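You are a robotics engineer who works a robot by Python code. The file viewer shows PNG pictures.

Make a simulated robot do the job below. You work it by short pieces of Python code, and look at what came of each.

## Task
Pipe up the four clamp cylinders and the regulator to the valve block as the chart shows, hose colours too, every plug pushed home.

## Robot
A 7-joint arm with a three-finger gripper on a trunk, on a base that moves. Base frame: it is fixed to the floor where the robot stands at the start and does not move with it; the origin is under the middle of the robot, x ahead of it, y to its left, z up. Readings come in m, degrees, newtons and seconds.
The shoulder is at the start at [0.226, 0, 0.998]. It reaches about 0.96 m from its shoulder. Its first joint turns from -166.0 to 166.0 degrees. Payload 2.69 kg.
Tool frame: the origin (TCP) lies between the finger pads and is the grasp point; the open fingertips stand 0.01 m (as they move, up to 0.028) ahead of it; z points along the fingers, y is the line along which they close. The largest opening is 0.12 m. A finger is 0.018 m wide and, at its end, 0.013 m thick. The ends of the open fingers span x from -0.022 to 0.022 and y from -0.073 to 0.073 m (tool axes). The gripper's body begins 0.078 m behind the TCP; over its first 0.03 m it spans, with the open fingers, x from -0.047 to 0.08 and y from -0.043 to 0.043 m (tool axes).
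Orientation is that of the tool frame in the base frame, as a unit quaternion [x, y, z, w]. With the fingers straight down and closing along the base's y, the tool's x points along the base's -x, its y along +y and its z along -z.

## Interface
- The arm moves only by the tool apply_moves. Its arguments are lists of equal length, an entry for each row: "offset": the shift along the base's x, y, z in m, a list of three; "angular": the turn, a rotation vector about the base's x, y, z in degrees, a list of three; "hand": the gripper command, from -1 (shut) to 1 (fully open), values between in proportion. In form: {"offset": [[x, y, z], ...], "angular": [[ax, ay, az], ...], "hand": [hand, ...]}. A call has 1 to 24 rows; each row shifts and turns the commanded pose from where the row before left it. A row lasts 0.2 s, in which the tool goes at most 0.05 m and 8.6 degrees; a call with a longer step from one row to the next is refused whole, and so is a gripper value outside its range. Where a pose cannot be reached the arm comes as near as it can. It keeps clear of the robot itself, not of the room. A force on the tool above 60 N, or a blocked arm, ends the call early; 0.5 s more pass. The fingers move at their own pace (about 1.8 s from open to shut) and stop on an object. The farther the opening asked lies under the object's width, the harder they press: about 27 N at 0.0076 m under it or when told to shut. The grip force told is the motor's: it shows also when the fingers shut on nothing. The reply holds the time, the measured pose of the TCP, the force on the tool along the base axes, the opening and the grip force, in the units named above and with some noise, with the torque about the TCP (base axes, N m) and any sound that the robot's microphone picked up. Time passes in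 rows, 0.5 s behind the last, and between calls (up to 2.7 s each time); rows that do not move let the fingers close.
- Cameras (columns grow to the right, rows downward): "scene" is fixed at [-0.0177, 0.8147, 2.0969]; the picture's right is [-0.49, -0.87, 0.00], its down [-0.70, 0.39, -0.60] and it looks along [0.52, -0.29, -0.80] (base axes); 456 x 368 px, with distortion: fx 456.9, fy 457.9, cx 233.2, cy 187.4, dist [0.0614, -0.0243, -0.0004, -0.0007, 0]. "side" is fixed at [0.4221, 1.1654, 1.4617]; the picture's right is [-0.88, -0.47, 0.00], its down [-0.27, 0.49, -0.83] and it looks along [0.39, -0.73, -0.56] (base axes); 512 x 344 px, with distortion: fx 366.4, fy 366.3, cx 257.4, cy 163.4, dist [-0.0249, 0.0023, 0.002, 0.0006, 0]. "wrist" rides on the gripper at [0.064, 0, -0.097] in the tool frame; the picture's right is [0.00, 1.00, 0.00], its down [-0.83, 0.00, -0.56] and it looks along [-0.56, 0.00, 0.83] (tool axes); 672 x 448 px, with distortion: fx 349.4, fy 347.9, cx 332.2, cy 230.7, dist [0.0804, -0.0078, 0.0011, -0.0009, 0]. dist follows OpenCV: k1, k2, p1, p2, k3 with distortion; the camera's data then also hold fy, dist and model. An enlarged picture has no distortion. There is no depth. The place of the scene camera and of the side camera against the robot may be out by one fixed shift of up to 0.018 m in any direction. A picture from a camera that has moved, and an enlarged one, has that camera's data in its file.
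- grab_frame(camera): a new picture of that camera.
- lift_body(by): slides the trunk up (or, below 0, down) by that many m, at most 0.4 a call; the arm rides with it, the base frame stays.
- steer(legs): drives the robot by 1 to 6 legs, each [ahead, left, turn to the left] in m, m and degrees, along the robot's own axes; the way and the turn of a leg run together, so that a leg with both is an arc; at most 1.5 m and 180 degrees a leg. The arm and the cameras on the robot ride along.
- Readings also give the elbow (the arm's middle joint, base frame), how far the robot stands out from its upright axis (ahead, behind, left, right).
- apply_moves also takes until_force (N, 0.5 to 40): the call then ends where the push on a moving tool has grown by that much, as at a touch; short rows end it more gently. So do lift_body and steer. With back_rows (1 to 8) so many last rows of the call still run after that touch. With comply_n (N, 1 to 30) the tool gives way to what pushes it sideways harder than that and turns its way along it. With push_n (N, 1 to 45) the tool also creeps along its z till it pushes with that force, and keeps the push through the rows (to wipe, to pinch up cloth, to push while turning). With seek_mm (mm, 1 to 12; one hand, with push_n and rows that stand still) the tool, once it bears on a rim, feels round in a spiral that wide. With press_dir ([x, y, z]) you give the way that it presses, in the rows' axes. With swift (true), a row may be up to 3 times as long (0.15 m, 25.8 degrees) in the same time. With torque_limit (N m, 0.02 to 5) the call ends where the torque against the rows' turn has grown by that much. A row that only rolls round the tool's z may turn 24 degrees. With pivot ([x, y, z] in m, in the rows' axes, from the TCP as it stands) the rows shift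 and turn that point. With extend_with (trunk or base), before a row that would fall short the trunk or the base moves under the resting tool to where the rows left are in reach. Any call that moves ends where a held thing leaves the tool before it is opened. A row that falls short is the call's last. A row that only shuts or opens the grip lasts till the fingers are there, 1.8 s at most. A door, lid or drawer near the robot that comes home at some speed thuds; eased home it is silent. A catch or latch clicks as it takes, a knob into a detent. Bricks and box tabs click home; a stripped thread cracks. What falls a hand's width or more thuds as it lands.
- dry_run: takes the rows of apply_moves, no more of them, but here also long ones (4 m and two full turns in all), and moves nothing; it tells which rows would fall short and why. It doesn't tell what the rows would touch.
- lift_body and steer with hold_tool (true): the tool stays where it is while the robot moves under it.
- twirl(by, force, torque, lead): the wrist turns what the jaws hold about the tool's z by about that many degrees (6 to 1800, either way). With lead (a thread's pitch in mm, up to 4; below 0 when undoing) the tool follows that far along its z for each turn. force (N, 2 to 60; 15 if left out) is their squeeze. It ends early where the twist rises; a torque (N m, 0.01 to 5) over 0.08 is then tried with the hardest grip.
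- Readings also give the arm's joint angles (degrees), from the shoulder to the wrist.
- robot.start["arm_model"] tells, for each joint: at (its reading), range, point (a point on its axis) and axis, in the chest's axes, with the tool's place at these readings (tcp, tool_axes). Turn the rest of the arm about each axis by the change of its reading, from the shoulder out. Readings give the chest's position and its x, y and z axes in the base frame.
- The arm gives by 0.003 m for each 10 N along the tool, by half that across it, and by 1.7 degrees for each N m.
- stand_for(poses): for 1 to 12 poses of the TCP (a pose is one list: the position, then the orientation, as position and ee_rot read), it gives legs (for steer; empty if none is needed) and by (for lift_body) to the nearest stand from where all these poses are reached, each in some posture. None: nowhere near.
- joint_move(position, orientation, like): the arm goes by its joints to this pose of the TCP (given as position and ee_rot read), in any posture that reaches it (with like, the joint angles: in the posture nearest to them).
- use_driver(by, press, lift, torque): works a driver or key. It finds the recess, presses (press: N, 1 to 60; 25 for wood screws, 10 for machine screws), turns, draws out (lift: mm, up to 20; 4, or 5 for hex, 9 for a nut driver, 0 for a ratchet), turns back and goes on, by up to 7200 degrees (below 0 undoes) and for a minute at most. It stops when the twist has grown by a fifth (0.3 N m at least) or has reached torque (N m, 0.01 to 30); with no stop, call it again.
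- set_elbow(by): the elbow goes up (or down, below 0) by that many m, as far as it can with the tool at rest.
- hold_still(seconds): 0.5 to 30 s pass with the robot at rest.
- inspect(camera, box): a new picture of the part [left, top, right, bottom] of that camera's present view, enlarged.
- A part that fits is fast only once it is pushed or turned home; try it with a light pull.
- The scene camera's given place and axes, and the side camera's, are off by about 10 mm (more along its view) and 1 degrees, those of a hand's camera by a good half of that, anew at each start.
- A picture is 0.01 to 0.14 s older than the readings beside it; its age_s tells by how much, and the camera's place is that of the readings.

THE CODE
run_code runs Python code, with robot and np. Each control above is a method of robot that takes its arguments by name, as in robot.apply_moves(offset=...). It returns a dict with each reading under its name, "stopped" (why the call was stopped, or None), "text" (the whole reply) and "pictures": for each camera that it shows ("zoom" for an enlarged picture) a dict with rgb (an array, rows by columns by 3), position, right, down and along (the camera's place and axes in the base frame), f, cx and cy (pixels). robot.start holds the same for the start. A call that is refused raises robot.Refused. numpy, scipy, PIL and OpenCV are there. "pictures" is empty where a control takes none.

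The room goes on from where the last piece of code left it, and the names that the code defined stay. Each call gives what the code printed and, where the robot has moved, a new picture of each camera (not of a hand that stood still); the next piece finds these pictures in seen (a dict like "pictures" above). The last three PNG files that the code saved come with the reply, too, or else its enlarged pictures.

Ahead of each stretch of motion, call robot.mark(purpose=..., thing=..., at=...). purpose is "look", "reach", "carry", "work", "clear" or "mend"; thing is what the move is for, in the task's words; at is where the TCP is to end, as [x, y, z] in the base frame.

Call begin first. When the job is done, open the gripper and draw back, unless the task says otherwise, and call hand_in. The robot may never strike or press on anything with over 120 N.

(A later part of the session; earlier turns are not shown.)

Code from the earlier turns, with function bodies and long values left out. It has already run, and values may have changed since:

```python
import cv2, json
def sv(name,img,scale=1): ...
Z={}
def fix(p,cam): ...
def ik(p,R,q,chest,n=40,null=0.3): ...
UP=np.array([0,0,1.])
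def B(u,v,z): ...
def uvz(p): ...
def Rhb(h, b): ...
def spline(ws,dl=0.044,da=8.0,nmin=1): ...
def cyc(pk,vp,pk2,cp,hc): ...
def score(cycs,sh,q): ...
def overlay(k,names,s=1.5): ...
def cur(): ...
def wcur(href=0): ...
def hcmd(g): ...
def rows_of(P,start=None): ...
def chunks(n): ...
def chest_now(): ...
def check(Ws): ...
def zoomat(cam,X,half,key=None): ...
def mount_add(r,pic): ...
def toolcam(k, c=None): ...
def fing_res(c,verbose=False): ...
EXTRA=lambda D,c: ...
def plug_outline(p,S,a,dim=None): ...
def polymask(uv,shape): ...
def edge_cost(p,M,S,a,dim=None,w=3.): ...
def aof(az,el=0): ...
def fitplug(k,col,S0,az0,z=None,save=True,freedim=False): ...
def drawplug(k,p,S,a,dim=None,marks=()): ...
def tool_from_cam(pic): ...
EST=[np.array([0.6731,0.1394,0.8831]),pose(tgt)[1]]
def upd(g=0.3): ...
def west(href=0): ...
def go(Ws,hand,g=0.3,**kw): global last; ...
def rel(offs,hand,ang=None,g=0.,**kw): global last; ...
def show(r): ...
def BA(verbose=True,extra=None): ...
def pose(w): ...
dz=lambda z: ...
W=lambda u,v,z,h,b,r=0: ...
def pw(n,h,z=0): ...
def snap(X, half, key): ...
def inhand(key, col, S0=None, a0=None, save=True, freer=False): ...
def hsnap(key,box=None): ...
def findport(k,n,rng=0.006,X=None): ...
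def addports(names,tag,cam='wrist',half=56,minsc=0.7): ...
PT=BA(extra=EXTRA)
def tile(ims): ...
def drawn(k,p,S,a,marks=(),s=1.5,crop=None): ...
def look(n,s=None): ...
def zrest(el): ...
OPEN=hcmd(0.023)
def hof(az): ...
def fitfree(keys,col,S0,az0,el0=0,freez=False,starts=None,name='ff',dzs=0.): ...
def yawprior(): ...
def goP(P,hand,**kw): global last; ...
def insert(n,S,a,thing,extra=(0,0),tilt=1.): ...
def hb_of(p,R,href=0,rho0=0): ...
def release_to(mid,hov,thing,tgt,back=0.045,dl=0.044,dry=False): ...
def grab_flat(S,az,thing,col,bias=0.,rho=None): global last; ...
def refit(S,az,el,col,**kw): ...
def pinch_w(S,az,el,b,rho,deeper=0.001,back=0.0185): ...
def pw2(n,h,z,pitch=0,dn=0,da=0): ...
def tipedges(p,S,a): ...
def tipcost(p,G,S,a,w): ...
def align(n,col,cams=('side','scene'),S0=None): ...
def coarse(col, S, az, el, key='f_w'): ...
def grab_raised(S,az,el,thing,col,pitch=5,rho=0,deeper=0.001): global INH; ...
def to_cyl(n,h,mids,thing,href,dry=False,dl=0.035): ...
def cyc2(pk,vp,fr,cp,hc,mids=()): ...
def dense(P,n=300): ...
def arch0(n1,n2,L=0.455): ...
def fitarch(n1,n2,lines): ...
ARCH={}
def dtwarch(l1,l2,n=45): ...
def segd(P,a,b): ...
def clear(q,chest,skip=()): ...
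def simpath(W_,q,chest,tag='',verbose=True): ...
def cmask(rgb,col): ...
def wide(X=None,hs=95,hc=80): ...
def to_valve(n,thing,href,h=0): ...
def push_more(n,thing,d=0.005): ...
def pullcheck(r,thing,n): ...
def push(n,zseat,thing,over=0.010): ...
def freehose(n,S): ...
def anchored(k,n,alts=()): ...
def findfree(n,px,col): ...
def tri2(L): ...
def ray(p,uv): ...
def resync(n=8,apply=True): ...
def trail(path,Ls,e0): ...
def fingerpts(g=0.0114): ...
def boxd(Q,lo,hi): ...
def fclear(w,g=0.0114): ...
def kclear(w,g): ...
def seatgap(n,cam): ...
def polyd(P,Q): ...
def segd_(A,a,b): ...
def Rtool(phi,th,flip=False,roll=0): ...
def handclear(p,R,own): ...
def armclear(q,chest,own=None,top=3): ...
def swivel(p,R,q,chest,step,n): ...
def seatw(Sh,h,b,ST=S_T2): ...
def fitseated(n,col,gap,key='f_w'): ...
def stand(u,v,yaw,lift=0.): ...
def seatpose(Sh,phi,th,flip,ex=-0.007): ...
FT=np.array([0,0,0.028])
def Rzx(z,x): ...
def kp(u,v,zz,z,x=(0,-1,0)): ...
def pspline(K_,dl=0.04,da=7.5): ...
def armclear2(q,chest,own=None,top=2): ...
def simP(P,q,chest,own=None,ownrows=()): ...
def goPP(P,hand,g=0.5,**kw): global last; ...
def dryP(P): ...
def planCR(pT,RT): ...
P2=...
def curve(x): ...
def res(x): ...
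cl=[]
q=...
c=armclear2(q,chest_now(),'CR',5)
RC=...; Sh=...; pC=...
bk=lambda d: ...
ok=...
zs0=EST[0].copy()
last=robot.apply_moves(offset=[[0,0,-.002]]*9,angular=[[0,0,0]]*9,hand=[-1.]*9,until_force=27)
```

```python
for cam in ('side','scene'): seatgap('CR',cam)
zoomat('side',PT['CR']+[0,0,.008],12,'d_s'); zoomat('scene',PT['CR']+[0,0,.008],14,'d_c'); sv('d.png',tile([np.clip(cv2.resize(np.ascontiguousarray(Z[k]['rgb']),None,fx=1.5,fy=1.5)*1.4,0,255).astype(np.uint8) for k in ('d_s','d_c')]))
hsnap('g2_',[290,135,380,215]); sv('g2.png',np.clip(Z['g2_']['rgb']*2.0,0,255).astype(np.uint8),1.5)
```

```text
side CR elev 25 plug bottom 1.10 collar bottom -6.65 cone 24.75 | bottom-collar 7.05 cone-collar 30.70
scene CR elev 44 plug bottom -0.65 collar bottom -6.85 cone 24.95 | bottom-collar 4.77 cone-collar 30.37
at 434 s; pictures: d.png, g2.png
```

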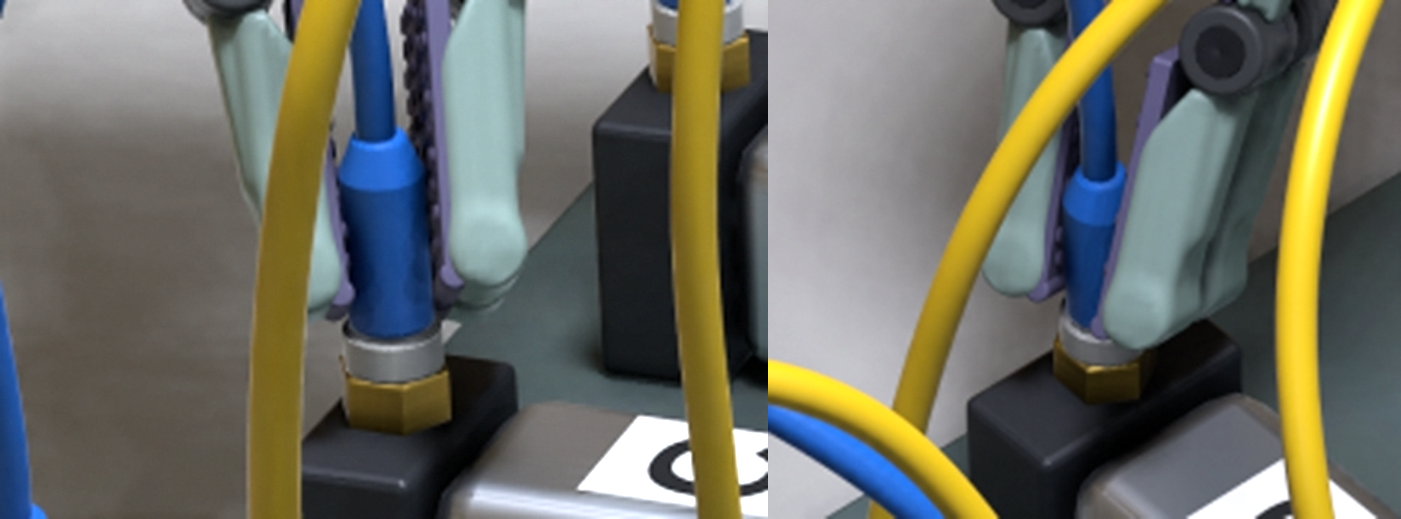

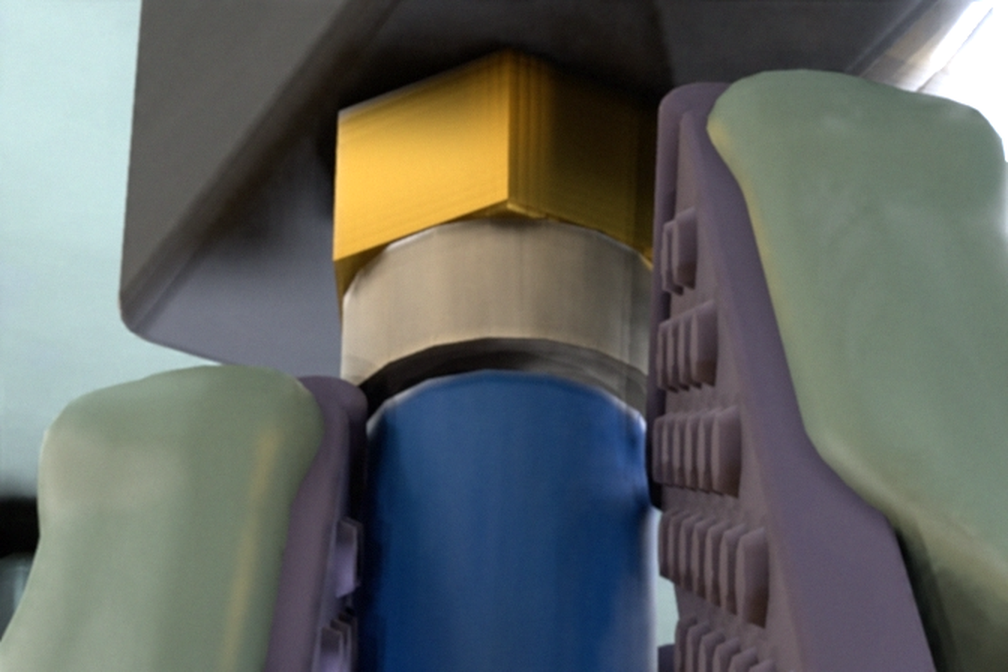

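```python
robot.mark(purpose='work',thing='blue plug at C REAR: push fully home',at=(np.array(last['position'])-[0,0,.001]).round(3).tolist())
off=[[0,0,-.003]]*4+[[0,0,-.0015]]*4+[[0,0,0]]*3
last=robot.apply_moves(offset=off,angular=[[0,0,0]]*len(off),hand=[-1.]*len(off),until_force=36); show(last)
seatgap('CR','side'); hsnap('g3_',[290,135,380,215]); sv('g2.png',tile([np.clip(Z[k]['rgb'][:,150:520]*2.0,0,255).astype(np.uint8) for k in ('g2_','g3_')]),1.5)
```

```text
{'stopped': None, 'time': 436.5, 'position': [1.0756, 0.203, 0.9443], 'contact_force': [2.9, 0.6, 36.3], 'ft_torque': [0.22, 0.14, -0.06], 'finger_gap': 0.0129, 'gripper_force': 27.1, 'joint angles': [9.9, 90.0, -66.6, 48.2, -72.6, 105.8, 95.8], 'elbow': [0.8498, -0.0673, 1.0444]}
  >> mean force: [3.54, 0.97, 36.04]
side CR elev 25 plug bottom 0.90 collar bottom -6.65 cone 24.70 | bottom-collar 6.85 cone-collar 30.65
at 437 s; pictures: scene, wrist, side, g2.png
```

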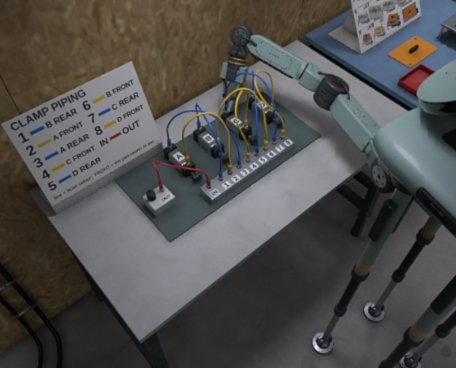

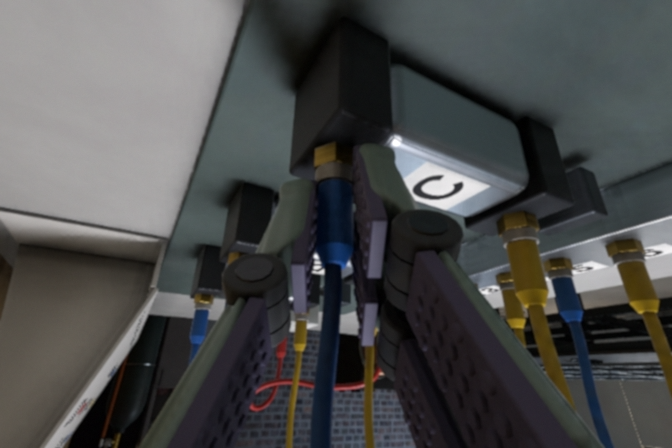

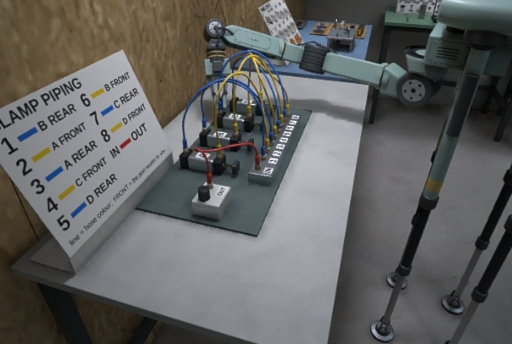

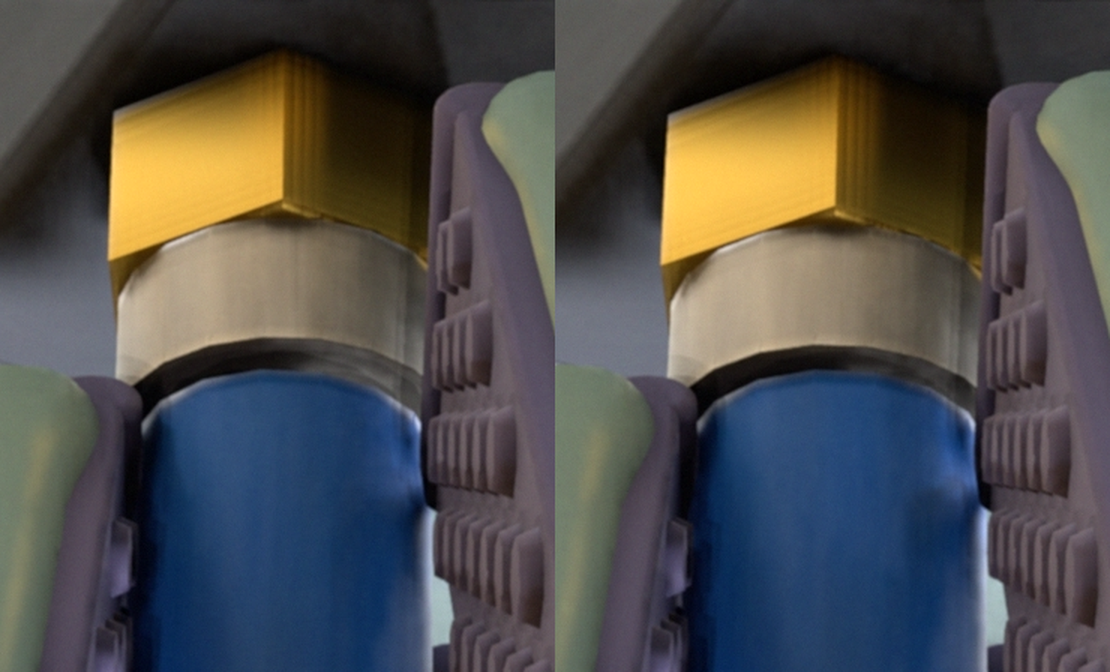

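```python
robot.mark(purpose='mend',thing='blue plug at C REAR: grip 3 mm higher, off the collar',at=(np.array(last['position'])+[0,0,.003]).round(3).tolist())
g17=hcmd(.0175)
off=[[0,0,.010],[0,0,.0075],[0,0,.0015],[0,0,0],[0,0,.003],[0,0,0],[0,0,0]]
last=robot.apply_moves(offset=off,angular=[[0,0,0]]*len(off),hand=[-1.,-1.,g17,g17,g17,-1.,-1.]); show(last)
hsnap('g2_',[290,135,380,215]); z_before=last['position'][2]
if not last['stopped'] and 0.012<last['finger_gap']<0.0142 and abs(last['contact_force'][2])<5:
    robot.mark(purpose='work',thing='blue plug at C REAR: push fully home',at=(np.array(last['position'])-[0,0,.001]).round(3).tolist())
    off=[[0,0,-.003]]*3+[[0,0,-.0015]]*4+[[0,0,0]]*2
    last=robot.apply_moves(offset=off,angular=[[0,0,0]]*len(off),hand=[-1.]*len(off),until_force=36); show(last)
seatgap('CR','side'); hsnap('g3_',[290,135,380,215]); sv('g2.png',tile([np.clip(Z[k]['rgb'][:,150:520]*2.0,0,255).astype(np.uint8) for k in ('g2_','g3_')]),1.5)
```

```text
{'stopped': None, 'time': 438.7, 'position': [1.0753, 0.2044, 0.9465], 'contact_force': [-1.0, -0.3, -0.5], 'ft_torque': [-0.04, 0.02, -0.01], 'finger_gap': 0.0133, 'gripper_force': 27.0, 'joint angles': [9.5, 90.9, -67.0, 48.1, -72.7, 106.5, 96.4], 'elbow': [0.8487, -0.0648, 1.047]}
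  >> mean force: [-1.18, 0.28, 0.09]
{'stopped': None, 'time': 440.7, 'position': [1.074, 0.2035, 0.9457], 'contact_force': [1.7, 0.2, 24.4], 'ft_torque': [0.17, 0.04, -0.06], 'finger_gap': 0.0128, 'gripper_force': 26.8, 'joint angles': [10.0, 90.3, -66.8, 48.7, -72.6, 105.7, 96.1], 'elbow': [0.8513, -0.0695, 1.0454]}
  >> mean force: [2.28, 0.43, 25.29]
side CR elev 25 plug bottom 0.20 collar bottom -6.65 cone 23.85 | bottom-collar 6.15 cone-collar 29.80
at 441 s; pictures: scene, wrist, side, g2.png
```

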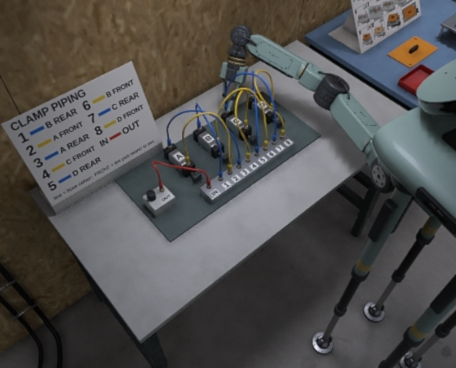

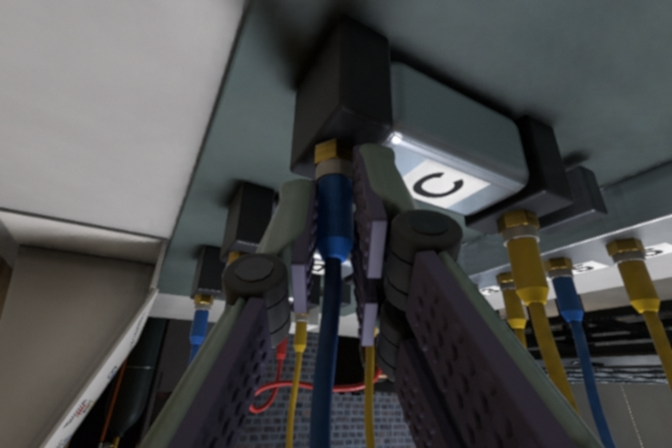

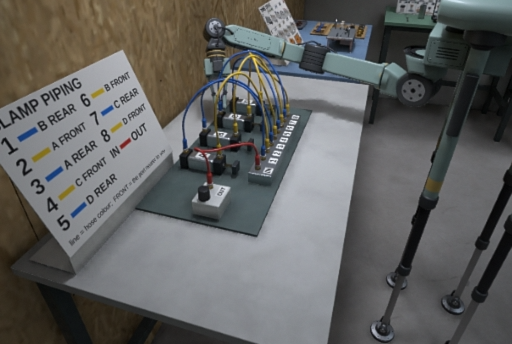

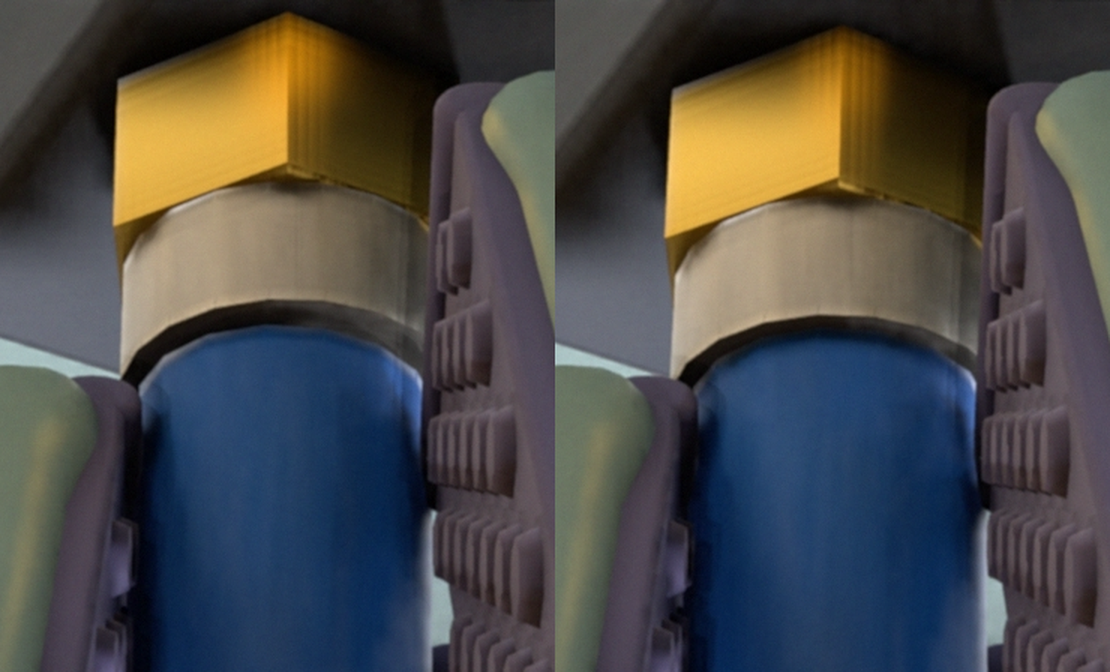

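```python
robot.mark(purpose='work',thing='blue plug at C REAR: light pull to check',at=last['position'])
off=[[0,0,.009],[0,0,.005],[0,0,.0025],[0,0,0],[0,0,0]]
last=robot.apply_moves(offset=off,angular=[[0,0,0]]*len(off),hand=[-1.]*len(off)); show(last); seatgap('CR','side')
EST[0],EST[1]=cur(); pz=EST[0].copy()
K3=[(pz-0.012*RC[:,2],RC),(pz-0.04*RC[:,2],RC),kp(0.231,-0.293,0.985,(-.16,.42,-.89),(.4,-.8,-.45)),kp(0.242,-0.314,1.04,(.03,.33,-.93),(.35,-1,0)),kp(0.222,-0.35,1.125,(.5,.12,-.85),(.15,-1,0)),kp(0.15,-0.47,1.165,(.65,.0,-.75),(.1,-1,0)),kp(0.02,-0.58,1.14,(.6,-.05,-.8),(0,-1,0))]
P3=pspline(K3,dl=0.036); q=simP(P3,np.array(last['joint angles']),chest_now(),'CR',range(2)); dryP(P3)
```

```text
{'stopped': None, 'time': 441.8, 'position': [1.0748, 0.2051, 0.9463], 'contact_force': [-3.9, -0.8, -4.7], 'ft_torque': [0.0, 0.09, -0.01], 'finger_gap': 0.0128, 'gripper_force': 26.8, 'joint angles': [9.4, 90.9, -67.2, 47.9, -72.5, 106.6, 96.3], 'elbow': [0.8508, -0.0648, 1.0468]}
  >> mean force: [-3.36, 0.11, -4.77]
side CR elev 25 plug bottom 0.15 collar bottom -6.65 cone 23.80 | bottom-collar 6.10 cone-collar 29.75
0 [ 0.223 -0.278  0.962] 0.0000 [  7.  97. -70.  37. -69. 110.  91.] elb 1.09 [(0.022, 'hand-DR'), (0.024, 'fing-DR')]
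1 [ 0.232 -0.296  0.991] 0.0000 [ 10. 101. -73.  40. -68. 107.  93.] elb 1.11 [(0.019, 'fing-DR'), (0.038, 'hand-DR')]
2 [ 0.24  -0.308  1.022] 0.0000 [ 12. 106. -75.  44. -68. 104.  96.] elb 1.13 [(0.021, 'fing-DR'), (0.028, 'fing-CR')]
3 [ 0.241 -0.317  1.049] 0.0000 [ 17. 109. -75.  52. -69. 100. 102.] elb 1.15 [(0.023, 'fing-DR'), (0.034, 'fing-CR')]
4 [ 0.238 -0.324  1.07 ] 0.0000 [ 22. 111. -73.  61. -71.  96. 108.] elb 1.17 [(0.029, 'fing-DR'), (0.033, 'tip-DR')]
5 [ 0.235 -0.33   1.089] 0.0000 [ 26. 112. -71.  69. -75.  92. 114.] elb 1.17 [(0.036, 'fing-DR'), (0.036, 'tip-DR')]
6 [ 0.23  -0.338  1.108] 0.0000 [ 30. 113. -68.  76. -80.  90. 120.] elb 1.18 [(0.042, 'tip-DR'), (0.045, 'fing-DF')]
7 [ 0.221 -0.352  1.127] 0.0000 [ 34. 113. -65.  83. -85.  89. 126.] elb 1.18 [(0.047, 'fing-DF'), (0.053, 'tip-DR')]
8 [ 0.206 -0.38   1.143] 0.0000 [ 39. 112. -61.  89. -89.  90. 128.] elb 1.18 [(0.056, 'fing-DF'), (0.06, 'tip-DF')]
9 [ 0.189 -0.409  1.154] 0.0000 [ 44. 111. -57.  94. -91.  91. 128.] elb 1.18 [(0.072, 'fing-DF'), (0.072, 'tip-DF')]
10 [ 0.172 -0.439  1.161] 0.0000 [ 48. 110. -54.  98. -92.  91. 128.] elb 1.17 [(0.088, 'tip-DF'), (0.092, 'fing-DF')]
11 [ 0.152 -0.468  1.165] 0.0000 [ 53. 108. -52. 101. -91.  92. 127.] elb 1.16 [(0.107, 'tip-DF'), (0.112, 'fing-DF')]
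12 [ 0.129 -0.494  1.164] 0.0000 [ 58. 107. -50. 104. -90.  93. 127.] elb 1.16 [(0.127, 'tip-DF'), (0.133, 'fing-DF')]
13 [ 0.104 -0.519  1.162] 0.0000 [ 63. 106. -48. 107. -88.  93. 126.] elb 1.15 [(0.148, 'tip-DF'), (0.154, 'fing-DF')]
14 [ 0.077 -0.541  1.158] 0.0000 [ 68. 105. -46. 109. -85.  94. 126.] elb 1.15 [(0.171, 'tip-DF'), (0.177, 'fing-DF')]
15 [ 0.049 -0.562  1.15 ] 0.0000 [ 73. 105. -45. 112. -82.  94. 124.] elb 1.14 [(0.194, 'tip-DF'), (0.199, 'fing-DF')]
16 [ 0.02 -0.58  1.14] 0.0000 [ 79. 104. -44. 114. -79.  94. 123.] elb 1.14 [(0.217, 'tip-DF'), (0.222, 'fing-DF')]
dry: every row is in reach
at 442 s; pictures: scene, wrist, side, 1252_zoom.png, 1254_zoom.png
```

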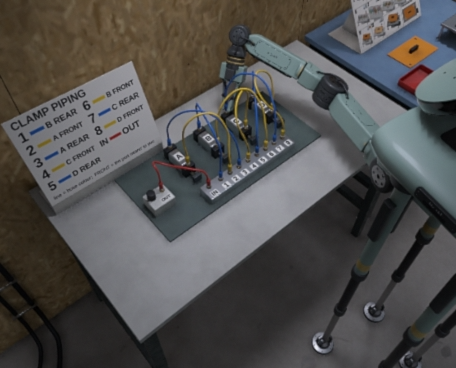

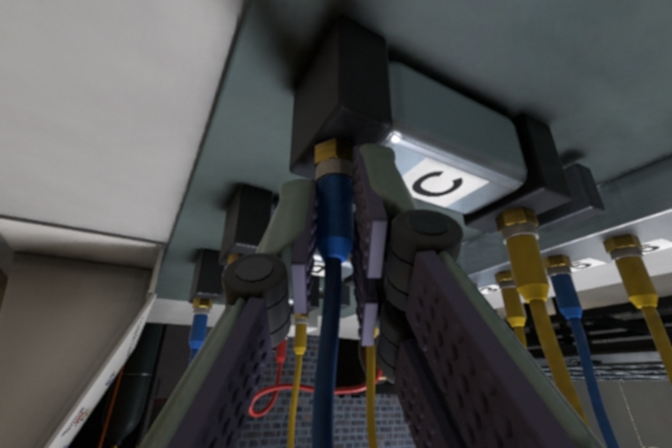

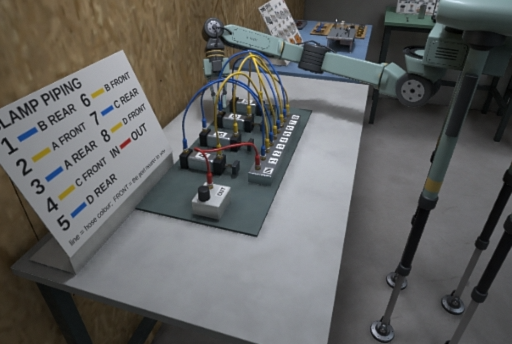

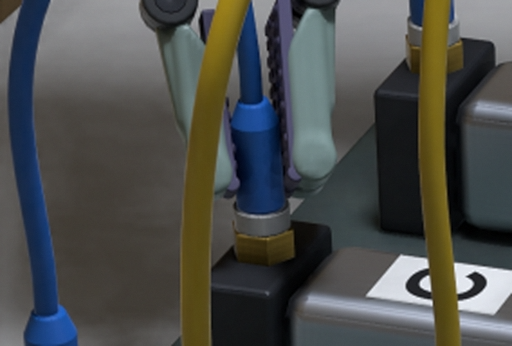

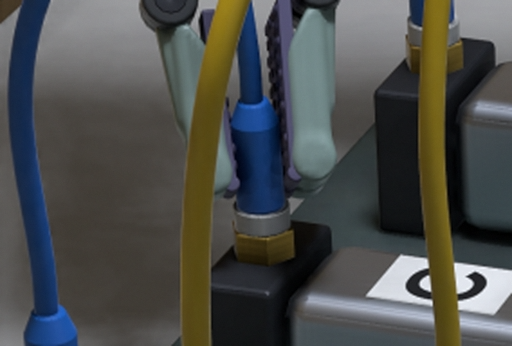

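```python
robot.mark(purpose='clear',thing='seated plug at C REAR: let go and draw back',at=K3[-1][0].round(3).tolist())
r=rel([[0,0,-.002],[0,0,0],-0.012*RC[:,2]],OPEN); EST[0],EST[1]=cur()
if not r['stopped'] and r['finger_gap']>0.02:
    P3=pspline([(EST[0].copy(),RC)]+K3[1:],dl=0.036)
    H=[1. if uvz(p+R@FT)[1]<-0.42 else OPEN for p,R in P3]
    ok=goPP(P3+[P3[-1]]*2,H+[1.,1.])
    for n in ('IN','p1','p2','p3','p4','p5','p6','p7','p8','OUT','AR','BF','BR','CF','CR'): seatgap(n,'side')
    seatgap('AF','scene')
    T=[]
    for n in ('DF','DR'):
        snap(PT[n]+[0,0,.008],36,'v_w'); T.append(drawn('v_w',fix(Z['v_w'],'wrist'),PT[n],-UP,[],1.3,crop=280)); seatgap(n,'wrist')
    sv('t.png',tile(T)); wide(B(.08,-.13,0.99),120,105)
```

```text
{'stopped': None, 'time': 442.8, 'position': [1.0799, 0.2006, 0.9574], 'contact_force': [0.0, 0.2, -0.4], 'ft_torque': [0.04, -0.02, 0.04], 'finger_gap': 0.023, 'gripper_force': 0.0, 'joint angles': [8.6, 92.3, -67.0, 45.1, -72.3, 107.8, 95.0], 'elbow': [0.8485, -0.0581, 1.0567]}
  meas-cmd mm [1.2 0.3 2.8]
{'stopped': None, 'time': 446.9, 'position': [0.9227, -0.142, 1.1636], 'contact_force': [1.0, 0.6, -0.7], 'ft_torque': [-0.01, 0.0, -0.04], 'finger_gap': 0.1193, 'gripper_force': 0.0, 'joint angles': [76.4, 101.2, -42.6, 114.2, -81.3, 97.2, 123.6], 'elbow': [0.5902, -0.3651, 1.1249]}
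  >> mean force: [-0.55, -0.33, -0.02]
  meas-cmd mm [ 0.7 -2.5  1.2] deg [ 0.01 -0.4   0.14]
side IN elev 34 plug bottom -0.25 collar bottom -7.00 cone 23.50 | bottom-collar 5.75 cone-collar 29.50
side p1 elev 32 plug bottom 0.35 collar bottom -6.55 cone 24.30 | bottom-collar 5.96 cone-collar 29.91
side p2 elev 31 plug bottom 0.30 collar bottom -6.65 cone 24.25 | bottom-collar 6.05 cone-collar 30.00
side p3 elev 30 plug bottom 0.05 collar bottom -6.60 cone 23.75 | bottom-collar 5.78 cone-collar 29.48
side p4 elev 29 plug bottom 0.15 collar bottom -6.40 cone 23.90 | bottom-collar 5.72 cone-collar 29.47
side p5 elev 28 plug bottom 0.20 collar bottom -6.65 cone 24.05 | bottom-collar 6.05 cone-collar 29.90
side p6 elev 27 plug bottom 0.05 collar bottom -6.65 cone 23.85 | bottom-collar 5.93 cone-collar 29.73
side p7 elev 26 plug bottom 0.20 collar bottom -6.70 cone 23.85 | bottom-collar 6.16 cone-collar 29.81
side p8 elev 25 plug bottom -0.05 collar bottom -6.65 cone 23.65 | bottom-collar 5.88 cone-collar 29.58
side OUT elev 36 plug bottom 0.10 collar bottom -7.15 cone 24.05 | bottom-collar 6.15 cone-collar 30.10
side AR elev 30 plug bottom -0.15 collar bottom -6.95 cone 23.65 | bottom-collar 5.92 cone-collar 29.72
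side BF elev 29 plug bottom -0.20 collar bottom -6.95 cone 23.70 | bottom-collar 5.93 cone-collar 29.83
side BR elev 28 plug bottom 0.70 collar bottom -6.75 cone 24.25 | bottom-collar 6.67 cone-collar 30.22
side CF elev 26 plug bottom 0.15 collar bottom -6.80 cone 24.15 | bottom-collar 6.22 cone-collar 30.22
side CR elev 25 plug bottom 0.20 collar bottom -6.60 cone 23.80 | bottom-collar 6.10 cone-collar 29.70
scene AF elev 50 plug bottom 0.05 collar bottom -7.75 cone 23.90 | bottom-collar 6.04 cone-collar 29.89
wrist DF elev 47 plug bottom -1.95 collar bottom -10.00 cone 21.65 | bottom-collar 6.44 cone-collar 30.04
wrist DR elev 41 plug bottom -1.95 collar bottom -9.90 cone 21.95 | bottom-collar 6.64 cone-collar 30.54
at 447 s; pictures: scene, wrist, side, t.png, ar_s.png, ar_c.png
```

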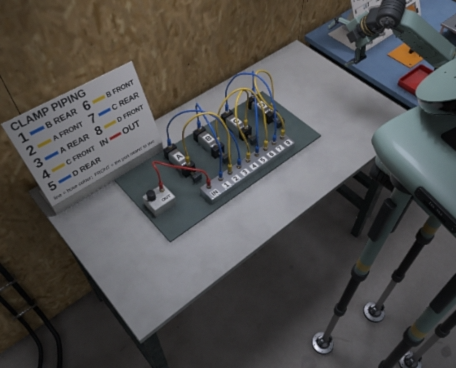

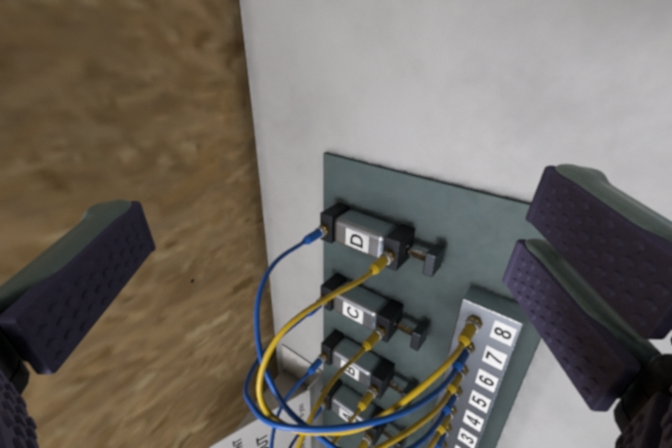

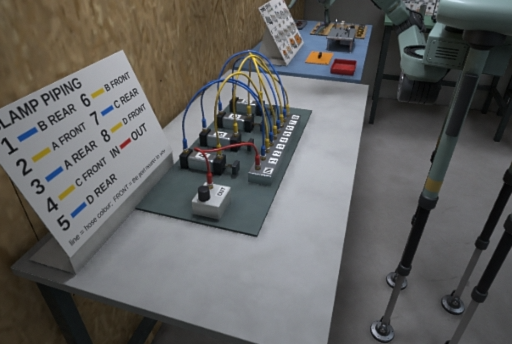

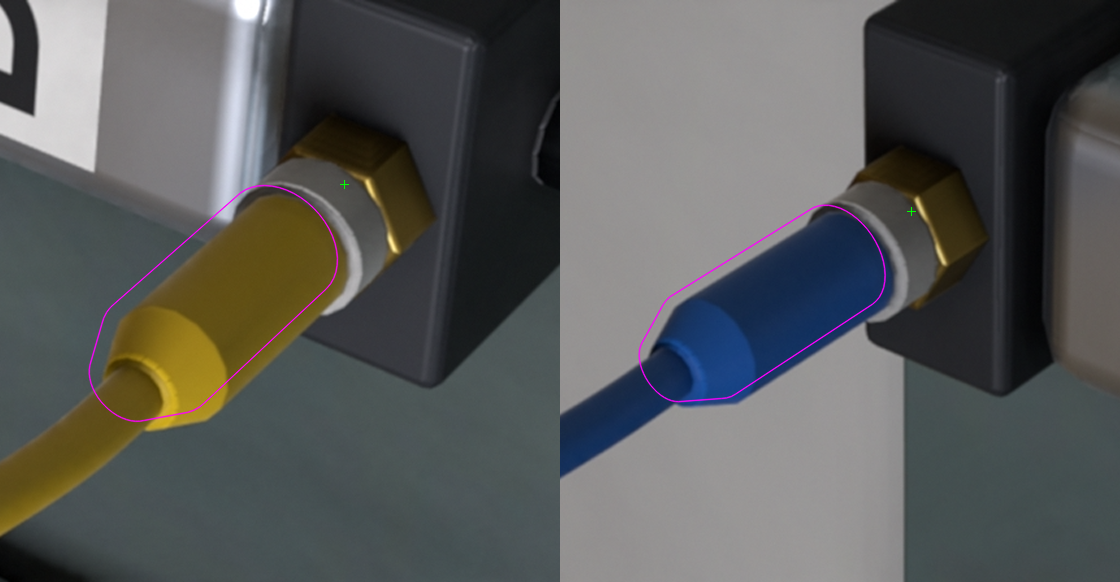

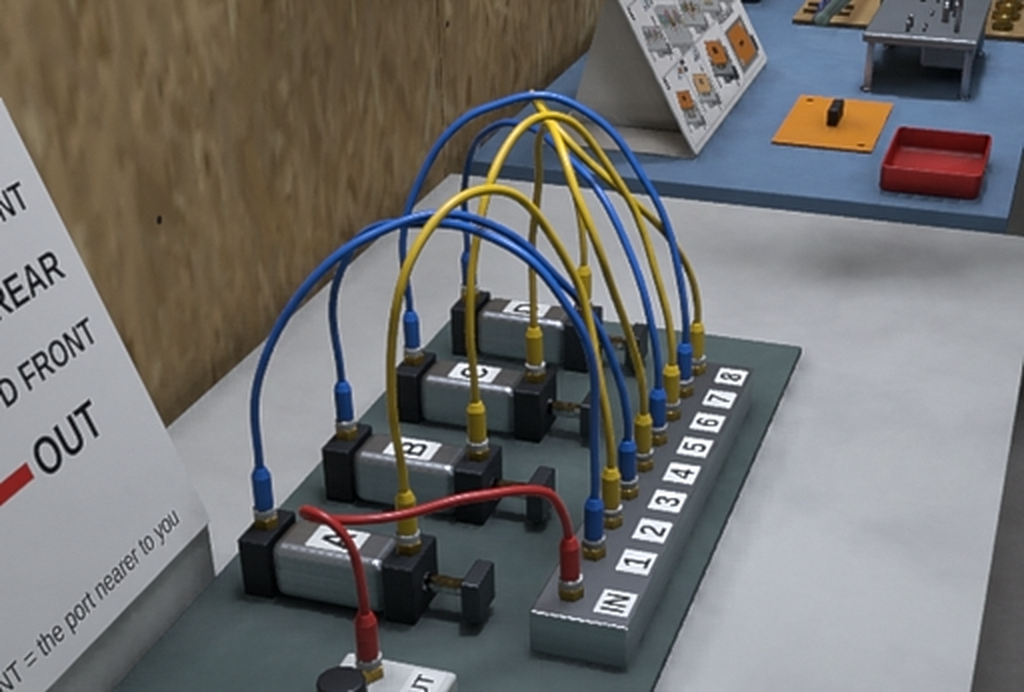

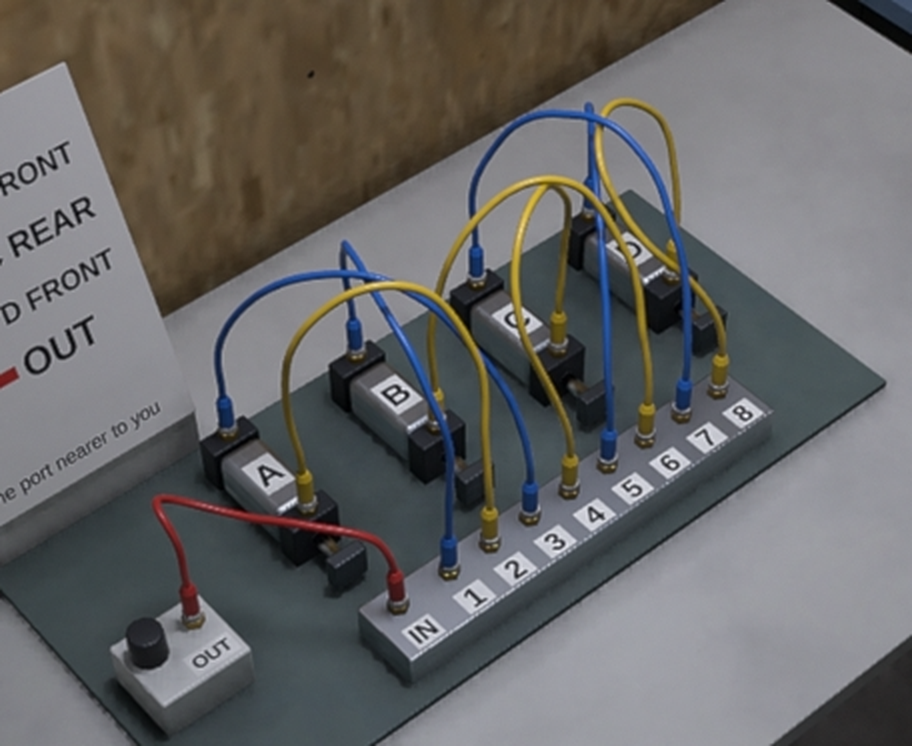

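Request:
hand_in()

```text
Handed in.
```

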